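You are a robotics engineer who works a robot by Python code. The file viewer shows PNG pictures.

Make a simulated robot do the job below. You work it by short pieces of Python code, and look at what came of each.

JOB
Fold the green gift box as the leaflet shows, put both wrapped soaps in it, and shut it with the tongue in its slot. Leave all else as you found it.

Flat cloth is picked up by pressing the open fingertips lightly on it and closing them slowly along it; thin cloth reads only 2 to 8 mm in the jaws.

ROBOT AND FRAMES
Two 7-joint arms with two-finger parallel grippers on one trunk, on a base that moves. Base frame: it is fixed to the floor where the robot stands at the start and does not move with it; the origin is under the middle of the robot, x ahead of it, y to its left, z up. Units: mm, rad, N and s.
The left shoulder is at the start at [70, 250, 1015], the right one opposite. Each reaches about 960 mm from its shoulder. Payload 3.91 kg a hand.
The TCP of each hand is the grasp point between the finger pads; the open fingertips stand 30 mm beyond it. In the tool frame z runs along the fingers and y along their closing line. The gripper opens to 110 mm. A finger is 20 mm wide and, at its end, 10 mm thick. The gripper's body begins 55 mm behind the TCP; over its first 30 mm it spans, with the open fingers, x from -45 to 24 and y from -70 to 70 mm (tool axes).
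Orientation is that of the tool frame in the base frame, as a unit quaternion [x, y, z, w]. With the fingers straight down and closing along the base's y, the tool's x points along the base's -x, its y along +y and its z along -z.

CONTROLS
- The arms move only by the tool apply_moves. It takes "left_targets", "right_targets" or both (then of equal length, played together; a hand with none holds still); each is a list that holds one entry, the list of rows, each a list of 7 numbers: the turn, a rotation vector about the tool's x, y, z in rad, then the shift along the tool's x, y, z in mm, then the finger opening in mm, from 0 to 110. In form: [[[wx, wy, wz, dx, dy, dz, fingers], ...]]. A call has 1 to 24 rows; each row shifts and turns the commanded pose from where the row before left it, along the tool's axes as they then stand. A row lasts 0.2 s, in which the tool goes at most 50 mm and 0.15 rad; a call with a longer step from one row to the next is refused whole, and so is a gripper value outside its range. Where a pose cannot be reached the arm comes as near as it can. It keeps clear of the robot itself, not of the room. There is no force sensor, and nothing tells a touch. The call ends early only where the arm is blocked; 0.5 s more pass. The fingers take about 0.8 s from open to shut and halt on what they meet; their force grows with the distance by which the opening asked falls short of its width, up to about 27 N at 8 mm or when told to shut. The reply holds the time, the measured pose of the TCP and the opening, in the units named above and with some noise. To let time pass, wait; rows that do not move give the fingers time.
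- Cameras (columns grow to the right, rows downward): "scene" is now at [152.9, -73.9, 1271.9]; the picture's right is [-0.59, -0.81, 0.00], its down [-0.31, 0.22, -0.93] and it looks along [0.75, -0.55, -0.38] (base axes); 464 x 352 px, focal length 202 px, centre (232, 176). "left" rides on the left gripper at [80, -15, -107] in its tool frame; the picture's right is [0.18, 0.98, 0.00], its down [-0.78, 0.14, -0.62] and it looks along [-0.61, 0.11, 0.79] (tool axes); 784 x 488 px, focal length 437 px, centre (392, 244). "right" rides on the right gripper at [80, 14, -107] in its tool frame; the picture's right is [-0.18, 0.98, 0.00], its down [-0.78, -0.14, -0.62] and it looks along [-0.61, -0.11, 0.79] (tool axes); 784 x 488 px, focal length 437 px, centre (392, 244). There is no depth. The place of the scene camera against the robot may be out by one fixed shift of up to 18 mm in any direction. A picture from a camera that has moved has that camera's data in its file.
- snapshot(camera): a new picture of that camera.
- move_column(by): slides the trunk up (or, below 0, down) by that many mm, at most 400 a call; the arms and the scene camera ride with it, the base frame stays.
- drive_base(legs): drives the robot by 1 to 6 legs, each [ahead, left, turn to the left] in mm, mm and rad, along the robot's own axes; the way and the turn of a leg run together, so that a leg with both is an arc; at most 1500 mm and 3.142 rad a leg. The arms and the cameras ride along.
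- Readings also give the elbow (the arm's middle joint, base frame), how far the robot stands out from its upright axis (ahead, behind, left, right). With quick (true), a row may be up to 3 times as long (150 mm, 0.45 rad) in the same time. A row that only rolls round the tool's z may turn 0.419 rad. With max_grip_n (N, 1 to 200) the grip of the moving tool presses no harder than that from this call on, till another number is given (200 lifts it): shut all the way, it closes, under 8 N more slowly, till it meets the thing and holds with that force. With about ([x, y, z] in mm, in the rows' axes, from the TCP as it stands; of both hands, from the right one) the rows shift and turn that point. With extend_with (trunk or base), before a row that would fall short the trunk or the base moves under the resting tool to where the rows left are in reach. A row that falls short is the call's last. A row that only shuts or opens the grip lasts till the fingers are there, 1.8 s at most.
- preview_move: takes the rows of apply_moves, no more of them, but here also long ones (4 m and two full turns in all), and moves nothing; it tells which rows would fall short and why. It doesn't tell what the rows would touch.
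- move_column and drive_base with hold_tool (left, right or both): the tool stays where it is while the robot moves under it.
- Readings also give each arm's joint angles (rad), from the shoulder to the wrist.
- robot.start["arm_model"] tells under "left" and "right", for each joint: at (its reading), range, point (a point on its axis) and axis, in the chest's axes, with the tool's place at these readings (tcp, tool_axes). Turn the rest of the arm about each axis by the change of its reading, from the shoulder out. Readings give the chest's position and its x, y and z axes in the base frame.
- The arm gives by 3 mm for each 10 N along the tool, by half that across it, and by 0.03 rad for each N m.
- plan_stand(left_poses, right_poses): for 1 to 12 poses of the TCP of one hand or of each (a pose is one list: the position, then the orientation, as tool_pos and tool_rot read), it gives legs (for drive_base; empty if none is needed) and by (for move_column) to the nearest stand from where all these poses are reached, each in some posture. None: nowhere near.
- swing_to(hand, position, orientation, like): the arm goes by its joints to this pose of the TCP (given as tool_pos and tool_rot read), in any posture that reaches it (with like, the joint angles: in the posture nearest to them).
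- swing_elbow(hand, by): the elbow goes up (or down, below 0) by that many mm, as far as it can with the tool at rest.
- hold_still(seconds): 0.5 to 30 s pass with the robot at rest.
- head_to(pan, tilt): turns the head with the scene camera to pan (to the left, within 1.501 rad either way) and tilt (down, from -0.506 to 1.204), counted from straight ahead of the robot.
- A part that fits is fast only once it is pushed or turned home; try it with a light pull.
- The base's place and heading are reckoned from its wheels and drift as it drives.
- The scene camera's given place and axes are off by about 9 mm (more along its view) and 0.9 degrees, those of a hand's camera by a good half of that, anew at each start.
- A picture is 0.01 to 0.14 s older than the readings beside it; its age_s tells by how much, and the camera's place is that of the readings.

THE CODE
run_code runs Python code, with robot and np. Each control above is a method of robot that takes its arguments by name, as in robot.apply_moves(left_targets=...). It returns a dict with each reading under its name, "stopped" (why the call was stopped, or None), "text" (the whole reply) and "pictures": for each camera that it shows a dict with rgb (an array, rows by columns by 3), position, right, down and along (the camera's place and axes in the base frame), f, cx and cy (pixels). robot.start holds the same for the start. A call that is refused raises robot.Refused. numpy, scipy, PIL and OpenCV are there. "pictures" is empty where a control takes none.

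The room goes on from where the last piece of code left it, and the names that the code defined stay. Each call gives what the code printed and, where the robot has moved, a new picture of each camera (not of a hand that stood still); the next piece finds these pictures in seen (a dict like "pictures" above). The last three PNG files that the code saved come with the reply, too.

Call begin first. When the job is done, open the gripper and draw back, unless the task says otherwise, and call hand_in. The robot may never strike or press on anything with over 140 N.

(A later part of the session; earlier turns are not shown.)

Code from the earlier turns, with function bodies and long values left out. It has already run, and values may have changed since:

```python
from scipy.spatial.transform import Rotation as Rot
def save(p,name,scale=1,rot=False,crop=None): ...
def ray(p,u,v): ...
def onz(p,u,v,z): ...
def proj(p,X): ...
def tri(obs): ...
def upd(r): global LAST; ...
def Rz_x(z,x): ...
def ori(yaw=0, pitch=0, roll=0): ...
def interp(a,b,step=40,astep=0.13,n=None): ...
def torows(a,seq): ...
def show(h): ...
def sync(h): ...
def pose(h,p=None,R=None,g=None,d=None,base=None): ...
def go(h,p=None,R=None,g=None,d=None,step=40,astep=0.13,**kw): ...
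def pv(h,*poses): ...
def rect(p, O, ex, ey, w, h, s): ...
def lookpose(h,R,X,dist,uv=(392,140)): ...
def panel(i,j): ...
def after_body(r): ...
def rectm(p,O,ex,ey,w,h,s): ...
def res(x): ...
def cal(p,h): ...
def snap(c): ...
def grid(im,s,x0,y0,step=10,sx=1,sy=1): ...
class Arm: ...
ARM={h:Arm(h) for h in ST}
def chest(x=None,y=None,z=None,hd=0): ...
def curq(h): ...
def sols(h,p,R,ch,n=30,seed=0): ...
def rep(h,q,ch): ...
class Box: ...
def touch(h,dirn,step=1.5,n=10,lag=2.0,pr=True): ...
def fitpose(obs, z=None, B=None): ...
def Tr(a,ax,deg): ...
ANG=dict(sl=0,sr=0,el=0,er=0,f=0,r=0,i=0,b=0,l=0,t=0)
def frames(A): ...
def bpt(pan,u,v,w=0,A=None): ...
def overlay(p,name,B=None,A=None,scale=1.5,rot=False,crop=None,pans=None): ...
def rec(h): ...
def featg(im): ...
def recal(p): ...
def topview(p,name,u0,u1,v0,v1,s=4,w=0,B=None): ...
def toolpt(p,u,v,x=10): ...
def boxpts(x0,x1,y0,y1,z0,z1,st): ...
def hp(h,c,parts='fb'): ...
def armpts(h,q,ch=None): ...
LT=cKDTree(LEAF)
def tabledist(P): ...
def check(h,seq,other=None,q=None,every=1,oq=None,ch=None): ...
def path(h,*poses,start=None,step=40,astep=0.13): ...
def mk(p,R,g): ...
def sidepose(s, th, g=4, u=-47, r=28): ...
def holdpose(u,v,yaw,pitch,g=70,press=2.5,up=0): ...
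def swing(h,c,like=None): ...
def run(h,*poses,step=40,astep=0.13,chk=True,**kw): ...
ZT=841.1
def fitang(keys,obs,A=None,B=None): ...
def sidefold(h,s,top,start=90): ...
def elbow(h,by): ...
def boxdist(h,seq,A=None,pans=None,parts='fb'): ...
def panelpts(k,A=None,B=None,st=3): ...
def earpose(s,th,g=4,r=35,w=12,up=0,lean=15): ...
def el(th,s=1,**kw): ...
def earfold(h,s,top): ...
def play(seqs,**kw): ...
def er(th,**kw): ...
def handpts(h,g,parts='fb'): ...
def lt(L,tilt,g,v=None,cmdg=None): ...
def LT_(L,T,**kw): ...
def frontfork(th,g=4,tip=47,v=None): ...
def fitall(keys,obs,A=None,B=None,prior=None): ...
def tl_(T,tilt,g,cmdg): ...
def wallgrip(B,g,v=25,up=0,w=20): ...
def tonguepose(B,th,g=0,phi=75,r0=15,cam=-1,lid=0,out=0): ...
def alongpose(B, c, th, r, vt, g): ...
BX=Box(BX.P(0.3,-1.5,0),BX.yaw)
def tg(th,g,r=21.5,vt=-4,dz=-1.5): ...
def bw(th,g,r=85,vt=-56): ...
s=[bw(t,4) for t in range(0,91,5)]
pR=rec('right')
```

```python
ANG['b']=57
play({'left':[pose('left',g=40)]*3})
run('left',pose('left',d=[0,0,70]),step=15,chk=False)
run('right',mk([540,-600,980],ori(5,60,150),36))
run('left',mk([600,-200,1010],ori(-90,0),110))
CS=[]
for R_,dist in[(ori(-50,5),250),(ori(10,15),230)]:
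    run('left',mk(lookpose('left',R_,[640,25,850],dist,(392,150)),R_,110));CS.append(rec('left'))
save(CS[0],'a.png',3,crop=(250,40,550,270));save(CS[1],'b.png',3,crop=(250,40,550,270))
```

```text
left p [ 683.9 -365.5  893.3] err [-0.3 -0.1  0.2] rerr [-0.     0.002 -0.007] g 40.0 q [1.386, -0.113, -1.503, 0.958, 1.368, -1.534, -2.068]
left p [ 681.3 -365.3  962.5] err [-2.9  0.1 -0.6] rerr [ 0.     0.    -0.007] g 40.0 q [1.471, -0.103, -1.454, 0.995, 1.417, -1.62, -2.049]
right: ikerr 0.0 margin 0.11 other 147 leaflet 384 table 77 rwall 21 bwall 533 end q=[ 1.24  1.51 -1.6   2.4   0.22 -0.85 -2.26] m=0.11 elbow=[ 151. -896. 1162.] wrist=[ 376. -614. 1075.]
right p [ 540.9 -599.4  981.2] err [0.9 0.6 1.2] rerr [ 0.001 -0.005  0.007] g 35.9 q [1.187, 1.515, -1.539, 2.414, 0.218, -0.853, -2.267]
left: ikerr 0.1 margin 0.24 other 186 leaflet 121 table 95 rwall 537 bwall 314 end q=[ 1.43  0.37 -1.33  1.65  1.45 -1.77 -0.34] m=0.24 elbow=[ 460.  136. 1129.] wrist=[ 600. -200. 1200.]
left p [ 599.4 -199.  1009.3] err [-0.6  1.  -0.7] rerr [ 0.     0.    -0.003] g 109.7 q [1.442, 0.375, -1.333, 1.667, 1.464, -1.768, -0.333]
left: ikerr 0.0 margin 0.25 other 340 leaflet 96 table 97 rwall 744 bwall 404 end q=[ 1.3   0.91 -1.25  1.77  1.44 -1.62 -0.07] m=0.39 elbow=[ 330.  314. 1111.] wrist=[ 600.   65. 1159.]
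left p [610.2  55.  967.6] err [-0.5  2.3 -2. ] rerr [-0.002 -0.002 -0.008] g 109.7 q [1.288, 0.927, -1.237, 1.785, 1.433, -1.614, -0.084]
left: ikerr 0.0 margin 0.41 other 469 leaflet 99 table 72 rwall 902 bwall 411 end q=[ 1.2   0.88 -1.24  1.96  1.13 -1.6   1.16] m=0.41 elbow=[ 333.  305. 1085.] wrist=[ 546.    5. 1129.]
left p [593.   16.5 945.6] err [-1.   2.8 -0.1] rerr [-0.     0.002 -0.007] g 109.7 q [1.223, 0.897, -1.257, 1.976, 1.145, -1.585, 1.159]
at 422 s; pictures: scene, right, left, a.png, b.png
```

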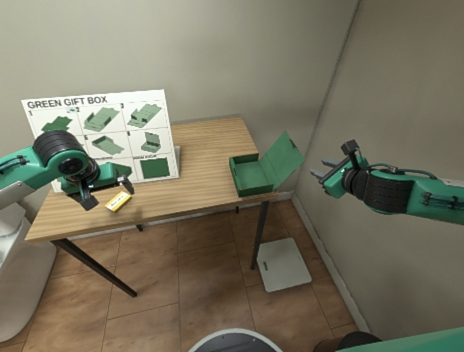

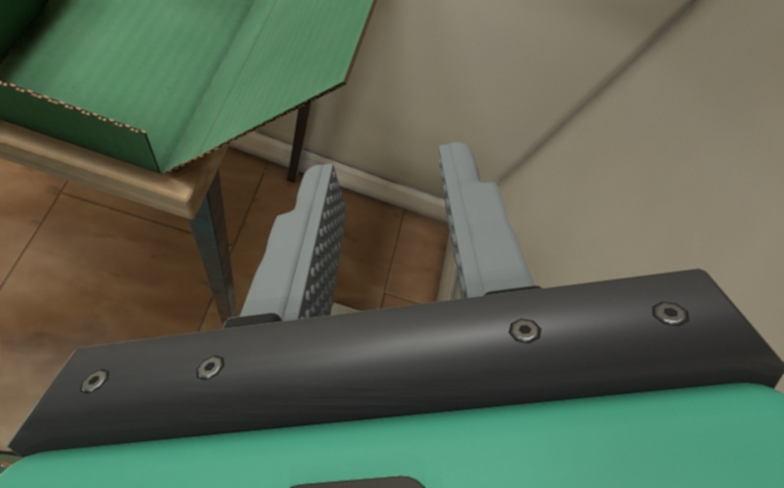

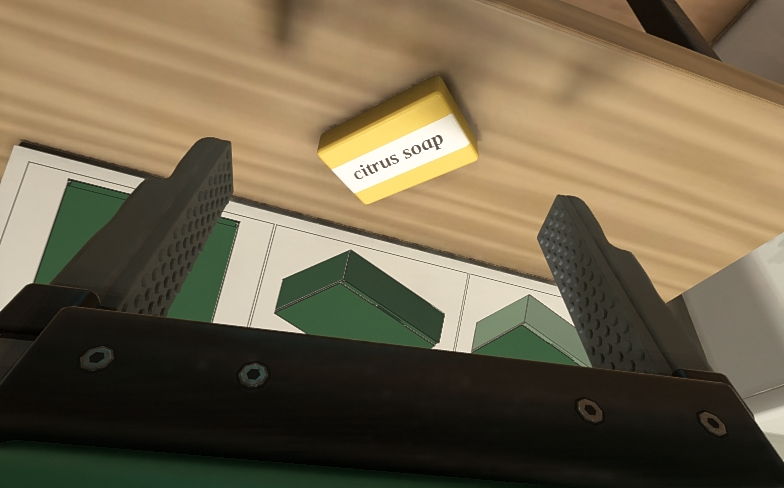

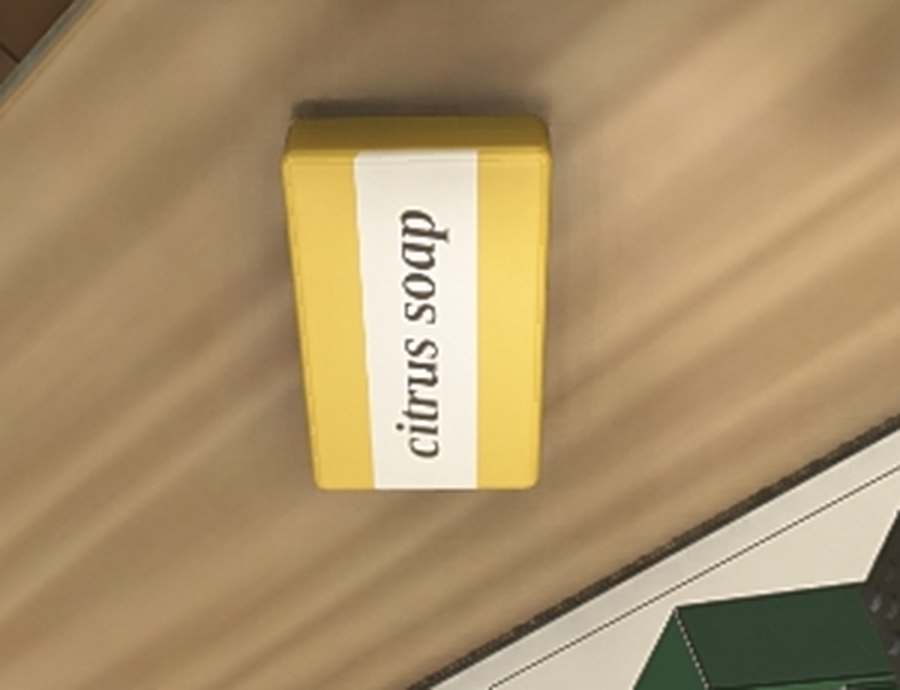

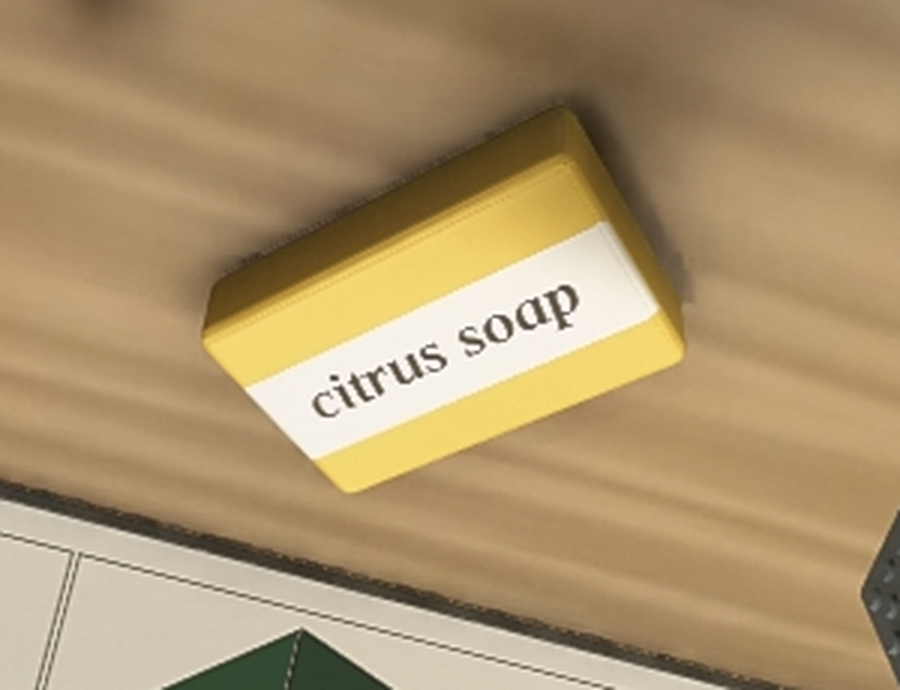

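```python
cv=lambda x,y:(250+x/3,40+y/3)
C=[]
for a,b in[((281,155),(570,155)),((553,151),(686,355)),((542,489),(346,495)),((316,491),(200,340))]:
    X,e=tri([(CS[0],*cv(*a)),(CS[1],*cv(*b))]);print(X,e);C.append(X)
C=np.array(C);sc=C.mean(0);ld=(C[2]+C[3]-C[0]-C[1])/2;wd=(C[1]+C[2]-C[0]-C[3])/2
syaw=np.degrees(np.arctan2(ld[1],ld[0]));print(sc,np.linalg.norm(ld),np.linalg.norm(wd),syaw)
print(tri([(CS[0],*cv(478,151)),(CS[1],*cv(657,315))]),tri([(CS[0],*cv(420,455)),(CS[1],*cv(316,410))]))
```

```text
[595.417  33.289 855.639] [array([0.4, 1.5]), array([ 1.2, -1.3])]
[624.195  67.379 853.515] [array([0.3, 1.5]), array([ 1. , -1.1])]
[678.722  24.106 853.716] [array([0.1, 1. ]), array([ 0.7, -0.9])]
[648.913  -9.845 856.148] [array([0.1, 1. ]), array([ 0.7, -0.9])]
[636.812  28.732 854.755] 69.16557511193781 44.952000815489455 -38.65636964919585
(array([616.071,  58.192, 855.817]), [array([0.5, 2.8]), array([ 2. , -2.1])]) (array([655.01 ,  12.336, 857.738]), [array([0.2, 1.8]), array([ 1.3, -1.5])])
at 422 s; pictures: none, as the robot has not moved
```

```python
Rs=ori(syaw,0);zg=ZT+3+31.5
g0=mk([sc[0],sc[1],zg],Rs,68)
run('left',pose('left',base=g0,d=[0,0,60]))
run('left',g0,step=12)
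play({'left':[pose('left',g=38)]*4})
save(snap('left'),'a.png',1)
run('left',pose('left',d=[0,0,15]),step=5,chk=False)
run('left',pose('left',d=[-10,0,85]),step=20)
for v in(33,-33): check('left',path('left',mk(BX.P(65,v,120),ori(BX.yaw),38),mk(BX.P(65,v,35),ori(BX.yaw),38)))
```

```text
left: ikerr 0.0 margin 0.36 other 476 leaflet 73 table 64 rwall 909 bwall 380 end q=[ 1.31  0.79 -1.32  1.64  1.39 -1.64  0.12] m=0.36 elbow=[ 365.  280. 1102.] wrist=[ 637.   29. 1126.]
left p [636.7  30.5 935.7] err [-0.1  1.8  0.1] rerr [-0.004  0.001 -0.009] g 68.5 q [1.302, 0.801, -1.311, 1.656, 1.393, -1.646, 0.119]
left: ikerr 0.1 margin 0.38 other 501 leaflet 45 table 4 rwall 918 bwall 380 end q=[ 1.22  0.78 -1.35  1.61  1.32 -1.55  0.11] m=0.45 elbow=[ 361.  276. 1077.] wrist=[ 637.   29. 1065.]
left p [636.6  29.9 875.6] err [-0.2  1.2  0. ] rerr [-0.002  0.001 -0.004] g 68.5 q [1.215, 0.789, -1.337, 1.627, 1.323, -1.557, 0.106]
left p [636.6  29.5 875.9] err [-0.2  0.8  0.3] rerr [-0.003 -0.001 -0.002] g 44.2 q [1.215, 0.787, -1.337, 1.625, 1.323, -1.559, 0.108]
left p [637.1  29.1 888.9] err [ 0.3  0.4 -1.7] rerr [-0.003 -0.001 -0.002] g 44.2 q [1.234, 0.789, -1.325, 1.632, 1.337, -1.585, 0.11]
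left: ikerr 0.1 margin 0.29 other 500 leaflet 66 table 36 rwall 918 bwall 382 end q=[ 1.34  0.81 -1.27  1.69  1.43 -1.72  0.15] m=0.29 elbow=[ 363.  284. 1114.] wrist=[ 627.   29. 1165.]
left p [628.2  32.3 974.8] err [ 1.4  3.6 -0.8] rerr [-0.003 -0.001 -0.002] g 44.2 q [1.344, 0.817, -1.278, 1.7, 1.435, -1.712, 0.147]
left: ikerr 0.1 margin 0.00 other 129 leaflet 78 table 6 rwall 478 bwall 331 end q=[ 1.36 -0.4  -1.47  0.47  1.32 -1.48 -0.69] m=0.00 elbow=[ 443. -162. 1104.] wrist=[ 703. -424. 1068.]
left: ikerr 0.0 margin 0.17 other 106 leaflet 100 table 6 rwall 478 bwall 386 end q=[ 1.33 -0.23 -1.49  0.92  1.3  -1.54 -0.4 ] m=0.17 elbow=[ 462. -101. 1086.] wrist=[ 637. -427. 1068.]
at 429 s; pictures: scene, left, a.png
```

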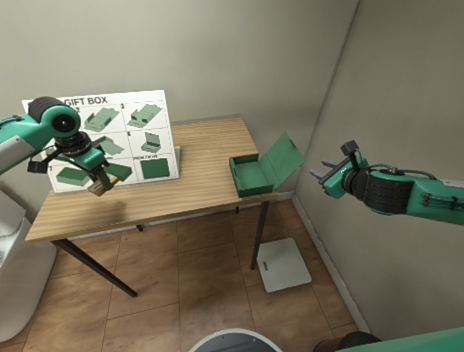

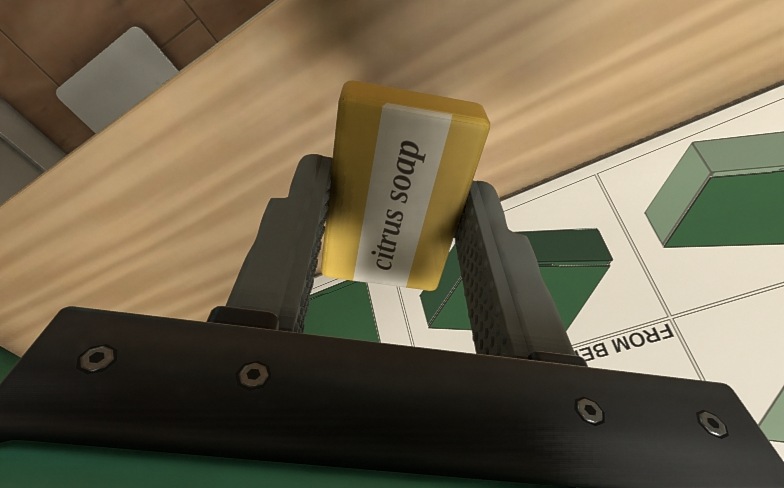

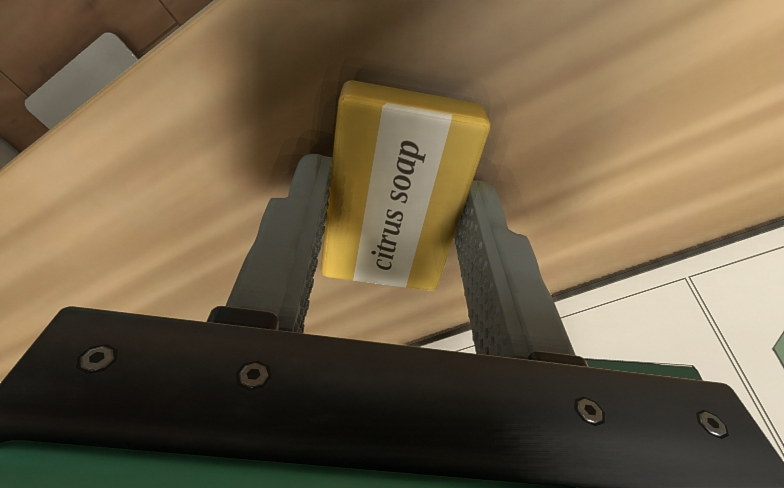

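```python
run('left',mk(BX.P(65,-33,125),ori(BX.yaw),38),step=30)
run('left',mk(BX.P(65,-33,95),ori(BX.yaw),38),step=15,chk=False)
overlay(snap('left'),'a.png')
```

```text
left: ikerr 0.0 margin 0.18 other 115 leaflet 101 table 96 rwall 478 bwall 386 end q=[ 1.45 -0.22 -1.42  0.98  1.37 -1.65 -0.38] m=0.18 elbow=[ 471.  -96. 1132.] wrist=[ 637. -427. 1158.]
left p [ 634.9 -423.8  967.8] err [-2.   2.7  0.2] rerr [-0.008 -0.003 -0.003] g 44.2 q [1.456, -0.195, -1.424, 1.033, 1.384, -1.644, -0.351]
left p [ 635.3 -423.4  937.3] err [-1.6  3.1 -0.3] rerr [-0.007 -0.002 -0.003] g 44.2 q [1.414, -0.197, -1.445, 1.023, 1.354, -1.613, -0.358]
at 434 s; pictures: scene, left, a.png
```

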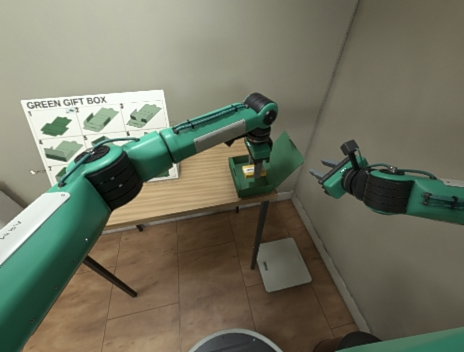

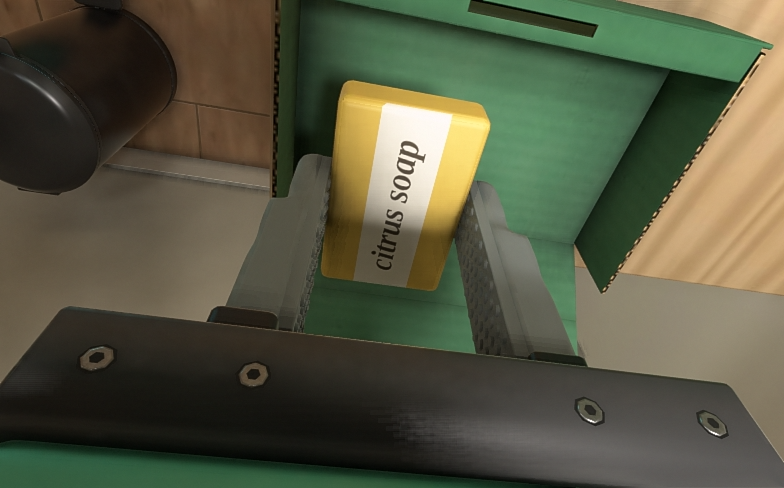

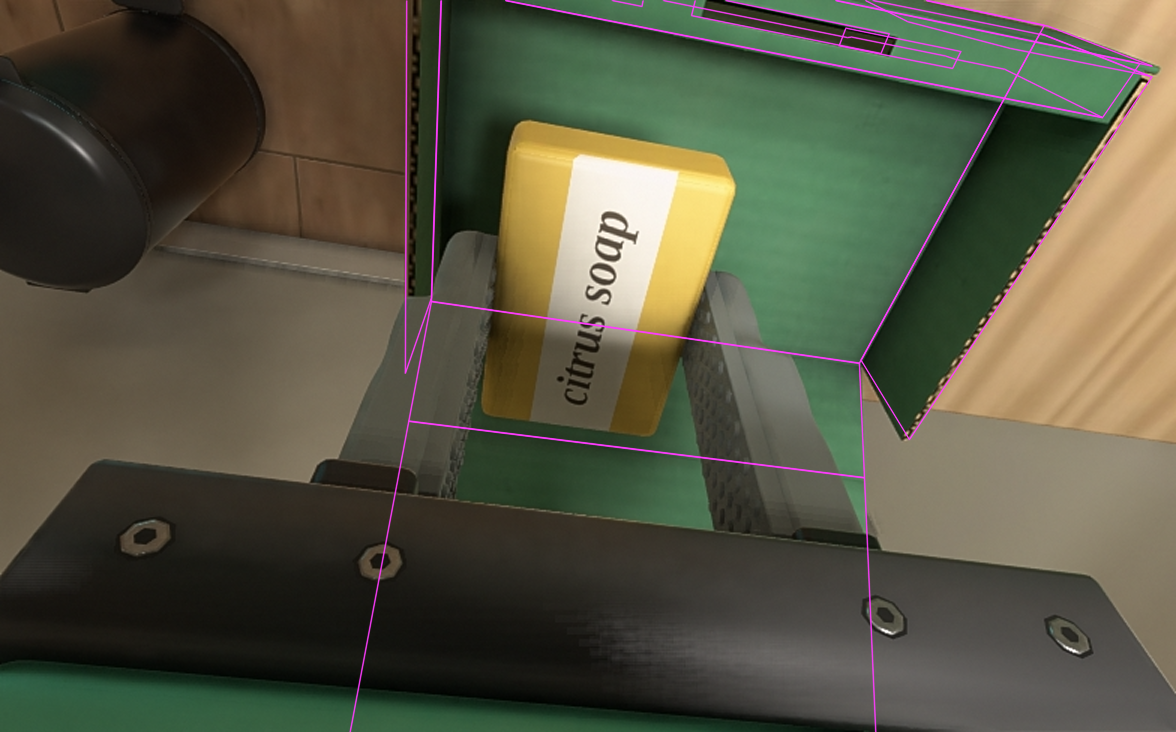

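```python
run('left',mk(BX.P(67,-29.5,40),ori(BX.yaw),38),step=10,chk=False)
run('left',mk(BX.P(67,-29.5,34.5),ori(BX.yaw),38),step=2,chk=False)
play({'left':[pose('left',g=53)]*3})
run('left',pose('left',d=[0,0,25]),step=8,chk=False)
run('left',pose('left',d=[0,0,70]),step=20,chk=False)
run('left',mk([600,-200,1050],ori(-80,0),70))
pL=snap('left')
```

```text
left p [ 639.4 -425.6  883.4] err [-1.1  2.8  0.8] rerr [-0.007 -0.002 -0.003] g 44.2 q [1.337, -0.216, -1.48, 0.963, 1.302, -1.545, -0.391]
left p [ 639.2 -426.8  878.2] err [-1.3  1.6  1.1] rerr [-0.007 -0.002 -0.003] g 44.2 q [1.33, -0.218, -1.484, 0.956, 1.297, -1.538, -0.394]
left p [ 638.1 -426.6  877.4] err [-2.4  1.8  0.3] rerr [-0.007 -0.002 -0.006] g 52.8 q [1.33, -0.218, -1.484, 0.96, 1.299, -1.539, -0.393]
left p [ 637.8 -427.2  902.2] err [-2.7  1.2  0.1] rerr [-0.007 -0.002 -0.006] g 52.8 q [1.358, -0.215, -1.459, 0.977, 1.309, -1.574, -0.382]
left p [ 639.4 -425.4  972.2] err [-1.1  3.   0.1] rerr [-0.007 -0.002 -0.006] g 52.8 q [1.443, -0.209, -1.398, 1.007, 1.356, -1.662, -0.367]
left: ikerr 0.0 margin 0.17 other 136 leaflet 159 table 111 rwall 509 bwall 397 end q=[ 1.47  0.36 -1.27  1.64  1.49 -1.84 -0.16] m=0.17 elbow=[ 463.  131. 1145.] wrist=[ 600. -200. 1240.]
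left p [ 598.5 -198.7 1050.9] err [-1.5  1.3  0.9] rerr [-0.003 -0.    -0.003] g 70.2 q [1.546, 0.38, -1.363, 1.658, 1.564, -1.765, -0.15]
at 441 s; pictures: scene, left
```

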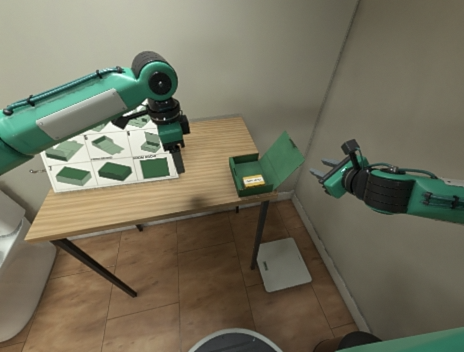

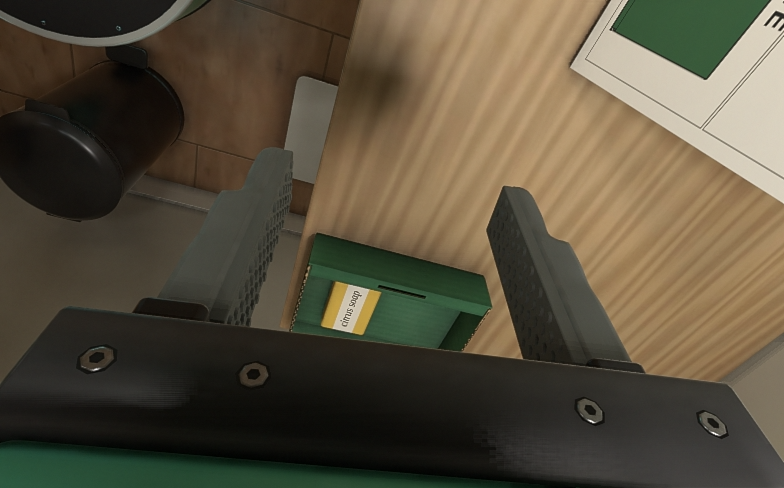

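```python
def seg_clear(P,r=55):
    pts=np.array([P[3]+(P[5]-P[3])*t for t in np.linspace(0,1,40)]);return LT.query(pts)[0].min()-r
for bx,by,cz in[(330,-150,1500),(380,-150,1500),(380,-150,1420),(420,-150,1480),(380,-100,1480),(400,-150,1450)]:
    ch=chest(bx+5,by,cz,1.5);print(bx,by,cz)
    S_=sols('left',[994,102,876],ori(36),ch,n=25)
    S_=[q for q in S_ if q[5]<0]
    S_.sort(key=lambda q:-seg_clear(ARM['left'].fk(q,ch)[2]))
    for q in S_[:3]: print('   ',rep('left',q,ch),round(seg_clear(ARM['left'].fk(q,ch)[2])))
print(LAST['trunk travel left (down, up)'],curq('left'))
```

```text
330 -150 1500
    q=[ 1.05 -0.33  1.92  0.67 -1.64 -0.87  0.2 ] m=0.08 elbow=[ 728.    1. 1303.] wrist=[ 994.  102. 1066.] -14
    q=[ 1.    0.29 -1.76  0.67  1.47 -0.93  1.06] m=0.64 elbow=[ 717.  209. 1288.] wrist=[ 994.  102. 1066.] -19
    q=[ 0.78  0.26 -1.05  0.67  0.88 -1.14  0.96] m=0.64 elbow=[ 676.  196. 1231.] wrist=[ 994.  102. 1066.] -37
380 -150 1500
    q=[ 1.    0.43 -1.8   0.97  1.35 -0.91  1.27] m=0.77 elbow=[ 751.  261. 1297.] wrist=[ 994.  102. 1066.] -11
    q=[ 0.72  0.41 -1.16  0.97  0.91 -1.16  1.14] m=0.81 elbow=[ 694.  251. 1224.] wrist=[ 994.  102. 1066.] -37
    q=[ 0.44 -0.08  0.11  0.97 -0.12 -1.4   0.56] m=0.32 elbow=[ 633.   78. 1148.] wrist=[ 994.  102. 1066.] -51
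380 -150 1420
    q=[ 1.08  0.56 -1.74  1.22  1.29 -1.05  1.38] m=0.83 elbow=[ 748.  305. 1254.] wrist=[ 994.  102. 1066.] -21
    q=[ 0.41 -0.06  0.04  1.22 -0.07 -1.63  0.58] m=0.34 elbow=[ 624.   85. 1063.] wrist=[ 994.  102. 1066.] -50
    q=[ 0.58  0.4  -0.77  1.22  0.67 -1.47  1.09] m=0.53 elbow=[ 660.  253. 1118.] wrist=[ 994.  102. 1066.] -53
420 -150 1480
    q=[ 1.    0.55 -1.79  1.21  1.24 -0.94  1.43] m=0.77 elbow=[ 775.  301. 1288.] wrist=[ 994.  102. 1066.] -8
    q=[ 0.7   0.53 -1.22  1.21  0.91 -1.2   1.27] m=0.81 elbow=[ 713.  294. 1213.] wrist=[ 994.  102. 1066.] -37
    q=[ 0.31 -0.03  0.01  1.21 -0.04 -1.52  0.6 ] m=0.37 elbow=[ 626.   93. 1106.] wrist=[ 994.  102. 1066.] -50
380 -100 1480
    q=[ 1.    0.39 -1.75  1.03  1.27 -0.98  1.38] m=0.79 elbow=[ 758.  296. 1276.] wrist=[ 994.  102. 1066.] -14
    q=[ 0.58  0.27 -0.81  1.03  0.6  -1.35  1.09] m=0.66 elbow=[ 669.  252. 1164.] wrist=[ 994.  102. 1066.] -51
    q=[ 0.43 -0.07 -0.07  1.03 -0.03 -1.46  0.7 ] m=0.33 elbow=[ 629.  129. 1126.] wrist=[ 994.  102. 1066.] -52
400 -150 1450
    q=[ 1.04  0.55 -1.76  1.22  1.26 -1.    1.4 ] m=0.81 elbow=[ 761.  304. 1271.] wrist=[ 994.  102. 1066.] -15
    q=[ 0.55  0.42 -0.81  1.22  0.68 -1.41  1.11] m=0.60 elbow=[ 667.  258. 1141.] wrist=[ 994.  102. 1066.] -51
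    q=[ 0.36 -0.04  0.02  1.22 -0.05 -1.58  0.59] m=0.36 elbow=[ 624.   90. 1083.] wrist=[ 994.  102. 1066.] -53
[-613.0, 327.0] [ 1.546  0.38  -1.363  1.658  1.564 -1.765 -0.15 ]
at 441 s; pictures: none, as the robot has not moved
```

```python
def manifold(h,p,R,ch,q0,n=60,ds=0.06):
    a=ARM[h];q,e=a.ik(np.array(p,float),R,q0,ch)
    if e>3e-3: return []
    out=[q]
    for sg in(1,-1):
        qq=q.copy();prev=None
        for i in range(n):
            x,Rm,P,A=a.fk(qq,ch);J=np.vstack([np.cross(A,x-P).T/300,A.T]);nv=np.linalg.svd(J)[2][-1]
            nv=nv*sg*np.sign(nv[2]) if prev is None else nv*np.sign(nv@prev);prev=nv
            qq,e=a.ik(np.array(p,float),R,qq+nv*ds,ch,it=8)
            if e>3e-3 or a.margin(qq)<0.05: break
            out.append(qq)
    return out
def best(h,p,R,ch,q0):
    M_=manifold(h,p,R,ch,q0)
    if not M_: print('  none');return
    cl=[seg_clear(ARM[h].fk(q,ch)[2],0) for q in M_];i=int(np.argmax(cl));print('   ',rep(h,M_[i],ch),'axis clearance',round(cl[i]));return M_[i]
for bx,by,cz,hd in[(380,-150,1495,0),(420,-150,1495,0),(450,-150,1495,0),(420,-150,1420,0),(420,-60,1495,0),(420,-100,1495,-25),(440,-100,1495,-45)]:
    ch=chest(bx+5,by,cz,hd);print(bx,by,cz,hd)
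    best('left',[994,102,876],ori(36),ch,[1,.5,-1.8,1.1,1.3,-.9,1.3])
```

```text
380 -150 1495 0
    q=[ 1.28  0.31 -2.51  1.02  1.96 -0.57  1.27] m=0.06 elbow=[ 816.  211. 1372.] wrist=[ 994.  102. 1066.] axis clearance 67
420 -150 1495 0
    q=[ 1.3   0.37 -2.48  1.18  1.72 -0.55  1.48] m=0.09 elbow=[ 850.  237. 1380.] wrist=[ 994.  102. 1066.] axis clearance 74
450 -150 1495 0
    q=[ 1.32  0.4  -2.51  1.29  1.59 -0.52  1.63] m=0.05 elbow=[ 879.  246. 1387.] wrist=[ 994.  102. 1066.] axis clearance 79
420 -150 1420 0
    q=[ 1.48  0.44 -2.51  1.4   1.68 -0.6   1.57] m=0.05 elbow=[ 855.  260. 1371.] wrist=[ 994.  102. 1066.] axis clearance 74
420 -60 1495 0
    q=[ 1.3   0.2  -2.51  1.15  1.74 -0.57  1.62] m=0.06 elbow=[ 867.  260. 1376.] wrist=[ 994.  102. 1066.] axis clearance 76
420 -100 1495 -25
    q=[ 1.28  0.84 -2.48  1.51  1.26 -0.46  2.03] m=0.08 elbow=[ 949.  254. 1401.] wrist=[ 994.  102. 1066.] axis clearance 90
440 -100 1495 -45
    q=[ 1.14  1.23 -2.51  1.69  0.72 -0.34  2.57] m=0.05 elbow=[1021.  208. 1420.] wrist=[ 994.  102. 1066.] axis clearance 97
at 441 s; pictures: none, as the robot has not moved
```

```python
run('left',mk([470,-90,1100],ori(-30,10),70))
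after_body(robot.move_column(by=315))
upd(robot.head_to(pan=0,tilt=1.1));save(snap('scene'),'a.png',2)
x,y,hd=LAST['robot x, y, heading'];d=Rot.from_euler('z',-hd).apply([330-x,-110-y,0])
after_body(robot.drive_base(legs=[[d[0],d[1],0]]))
save(snap('scene'),'b.png',2)
```

```text
left: ikerr 0.0 margin 0.25 other 314 leaflet 179 table 185 rwall 727 bwall 438 end q=[ 1.57  0.78 -1.22  2.22  1.65 -1.74  0.89] m=0.27 elbow=[ 378.  276. 1182.] wrist=[ 441.  -73. 1287.]
left p [ 469.2  -87.7 1100.4] err [-0.8  2.3  0.4] rerr [-0.003 -0.007 -0.002] g 70.2 q [1.574, 0.789, -1.215, 2.231, 1.649, -1.737, 0.888]
{'stopped': None, 'robot x, y, heading': [22.9, -250.5, 0.026], 'chest position': [27.1, -250.7, 1484.8], 'stands out': [548.0, 290.0, 598.0, 722.0], 'left_tool_pos': [469.7, -86.9, 1413.8], 'right_tool_pos': [541.8, -598.3, 1294.8]}
{'stopped': None, 'robot x, y, heading': [334.9, -108.2, 0.028], 'chest position': [339.0, -109.3, 1487.0], 'stands out': [548.0, 290.0, 598.0, 722.0], 'left_tool_pos': [783.6, 52.8, 1414.6], 'right_tool_pos': [853.4, -457.2, 1295.6]}
at 453 s; pictures: scene, right, left, a.png, b.png
```

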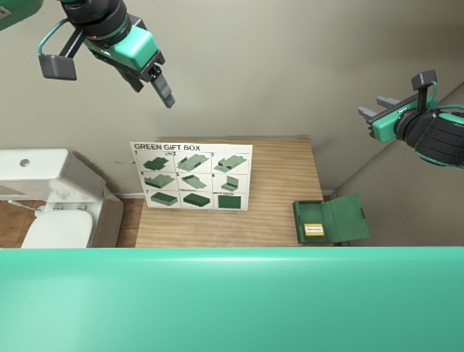

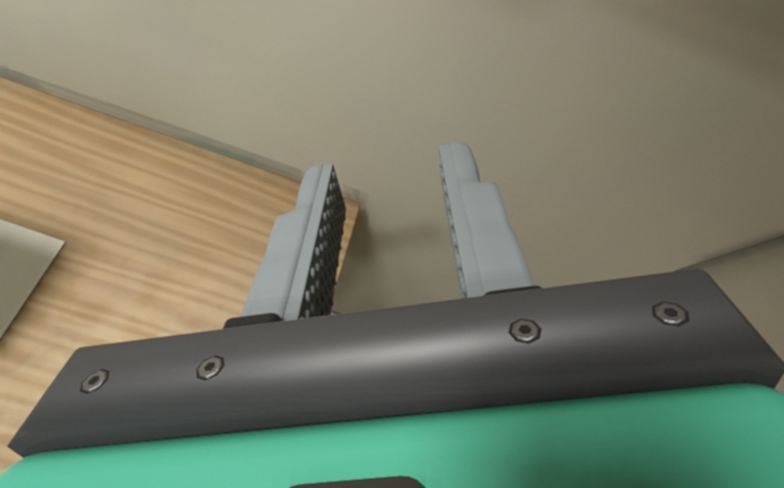

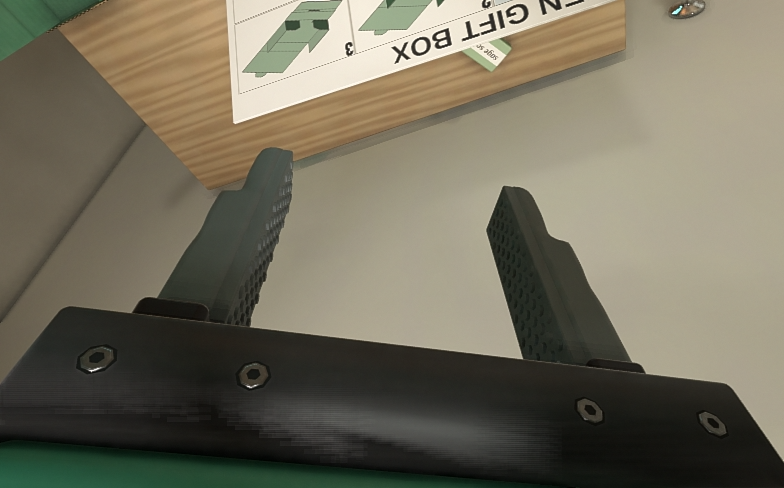

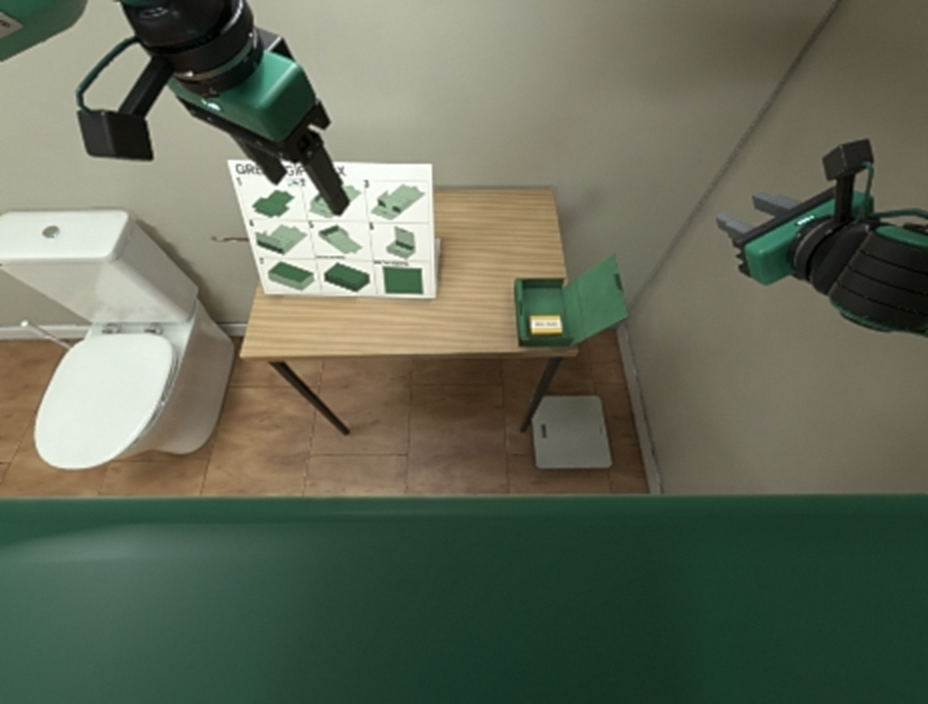

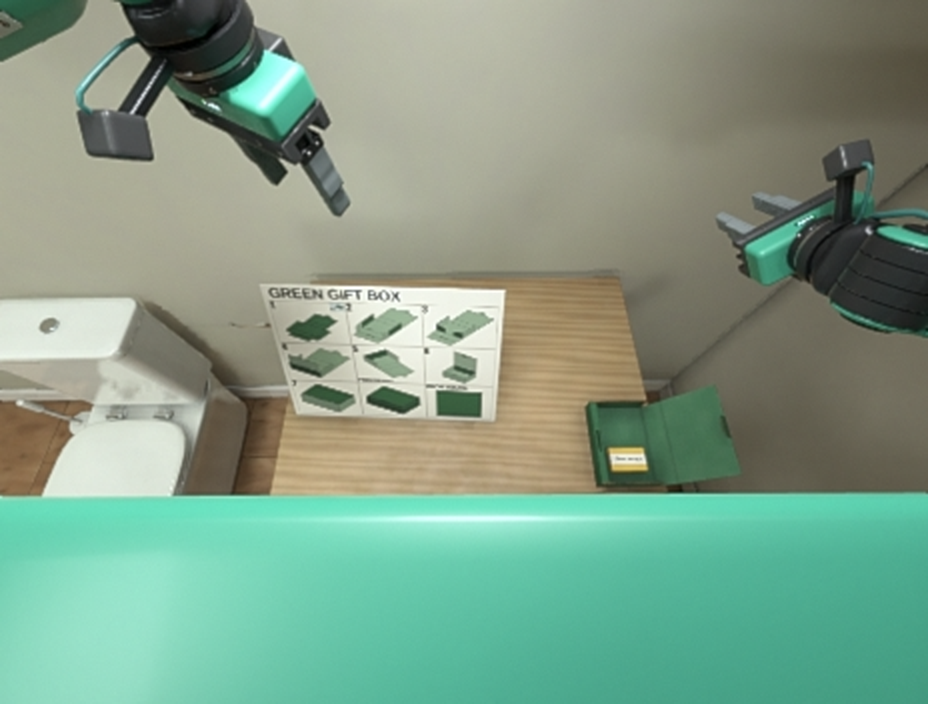

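```python
run('right',mk([760,-400,1300],ori(-10,-15,180+0),110))
pc1=rec('right');save(pc1,'a.png',1.3)
print(LAST['right_elbow'])
```

```text
right: ikerr 0.0 margin 0.08 other 317 leaflet 271 table 405 rwall 154 bwall 209 end q=[ 1.52  1.17 -1.53  2.16  1.8  -1.68 -1.94] m=0.33 elbow=[ 595. -712. 1481.] wrist=[ 808. -409. 1484.]
right p [ 758.8 -400.7 1299.2] err [-1.2 -0.7 -0.8] rerr [ 0.002 -0.     0.003] g 110.1 q [1.443, 1.173, -1.464, 2.171, 1.765, -1.682, -1.932]
[592.7, -713.3, 1479.1]
at 457 s; pictures: scene, right, a.png
```

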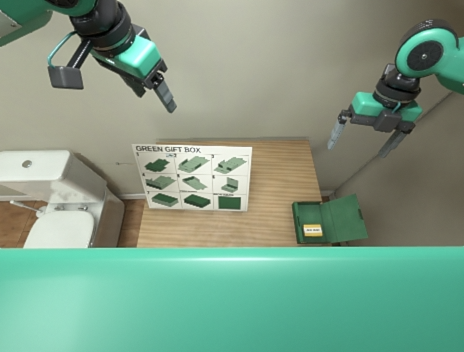

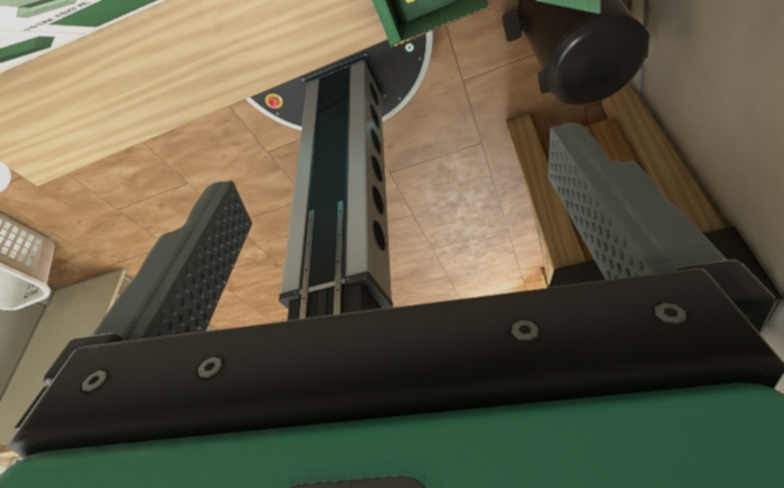

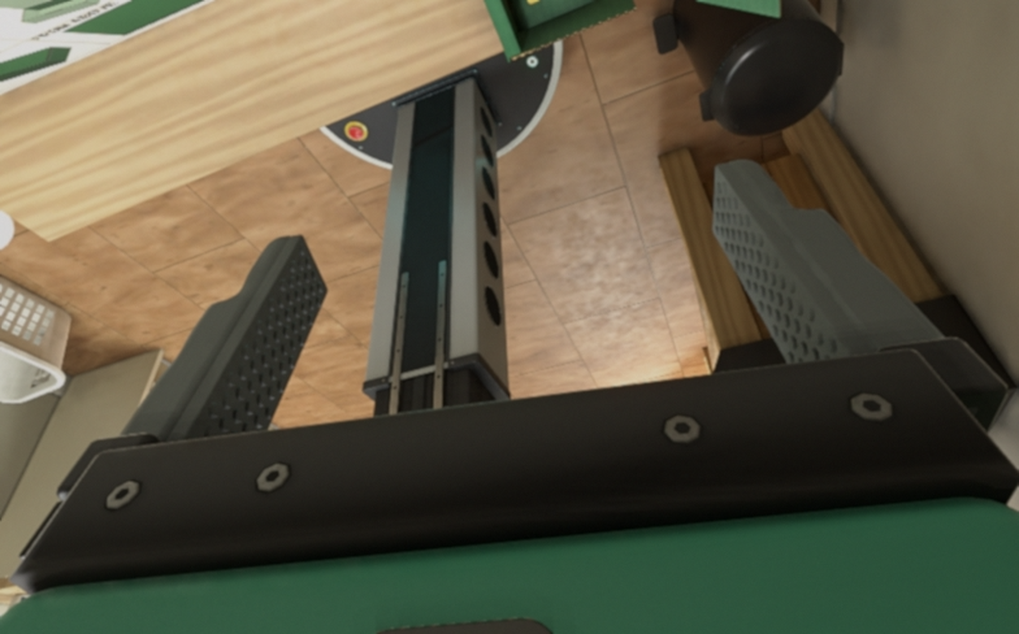

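```python
for uv in[(333,75),(327,200),(323,285)]:
    o,d=ray(pc1,*uv);print(o+d*(-109-o[1])/d[1])
print('table edge',onz(pc1,250,95,ZT),onz(pc1,380,42,ZT))
after_body(robot.drive_base(legs=[[80,8,0],[0,0,-0.46]]))
upd(robot.head_to(pan=0.6,tilt=0.95))
q=best('left',[994,102,876],ori(36),chest(),[1,.8,-2.2,1.5,1.3,-.6,2.0])
print(rep('left',curq('left'),chest()))
```

```text
[ 280.    -109.     324.106]
[ 272.183 -109.     767.518]
[ 268.328 -109.     969.556]
table edge [ 575.258 -145.494  841.1  ] [ 580.055 -342.663  841.1  ]
{'stopped': None, 'robot x, y, heading': [413.4, -98.1, -0.439], 'chest position': [419.6, -102.5, 1498.3], 'stands out': [548.0, 290.0, 598.0, 686.0], 'left_tool_pos': [888.8, -154.8, 1415.4], 'right_tool_pos': [664.0, -550.7, 1299.2]}
    q=[ 1.27  0.84 -2.48  1.49  1.29 -0.45  2.  ] m=0.09 elbow=[ 944.  250. 1402.] wrist=[ 994.  102. 1066.] axis clearance 89
q=[ 1.54  0.79 -1.21  2.24  1.62 -1.74  0.89] m=0.27 elbow=[ 969.  217. 1497.] wrist=[ 867. -123. 1603.]
at 461 s; pictures: scene, right, left
```

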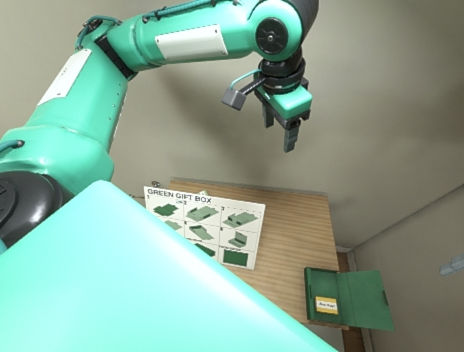

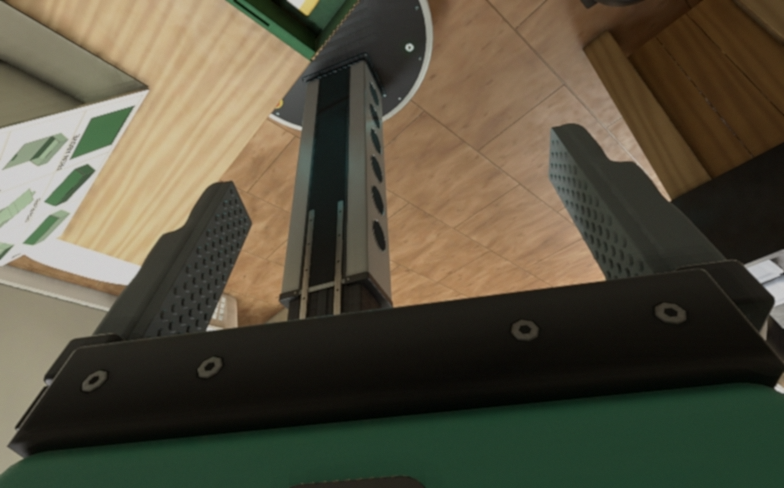

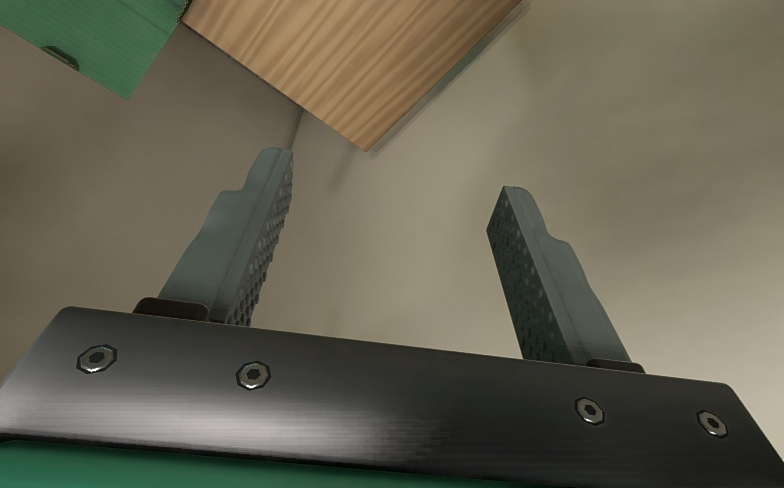

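```python
SG=[]
for c in[mk([950,210,1230],ori(-80,0),110),mk([930,60,1220],ori(0,-8),110),mk([975,0,1190],ori(65,0),110)]:
    run('left',c);SG.append(rec('left'));print(LAST['left_elbow'])
for i in range(3): save(SG[i],'abc'[i]+'.png',1.5)
```

```text
left: ikerr 0.0 margin 0.15 other 349 leaflet 104 table 358 rwall 783 bwall 53 end q=[ 1.12  1.75 -1.41  2.19  1.46 -1.29 -0.49] m=0.32 elbow=[ 714.  476. 1523.] wrist=[ 950.  210. 1420.]
left p [ 948.8  211.3 1230.1] err [-1.2  1.3  0.1] rerr [ 0.003 -0.003 -0.   ] g 110.0 q [1.077, 1.77, -1.349, 2.204, 1.485, -1.304, -0.499]
[704.8, 477.9, 1521.9]
left: ikerr 0.0 margin 0.28 other 521 leaflet 97 table 347 rwall 942 bwall 55 end q=[ 1.11  1.35 -1.3   2.21  1.52 -1.52  1.28] m=0.30 elbow=[ 837.  409. 1444.] wrist=[ 956.   60. 1408.]
left p [ 929.9   61.  1219.9] err [-0.1  1.  -0.1] rerr [ 0.006  0.003 -0.002] g 110.0 q [1.169, 1.37, -1.382, 2.224, 1.518, -1.497, 1.283]
[833.5, 409.0, 1453.9]
left: ikerr 0.0 margin 0.31 other 449 leaflet 65 table 318 rwall 842 bwall 36 end q=[ 1.14  1.17 -1.39  2.1   1.32 -1.47  2.51] m=0.41 elbow=[ 883.  357. 1420.] wrist=[ 975.    0. 1380.]
left p [ 972.9    0.4 1189.4] err [-2.1  0.4 -0.6] rerr [ 0.003  0.007 -0.001] g 110.0 q [1.126, 1.178, -1.372, 2.121, 1.318, -1.48, 2.512]
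[881.0, 361.6, 1419.2]
at 471 s; pictures: scene, left, a.png, b.png, c.png
```

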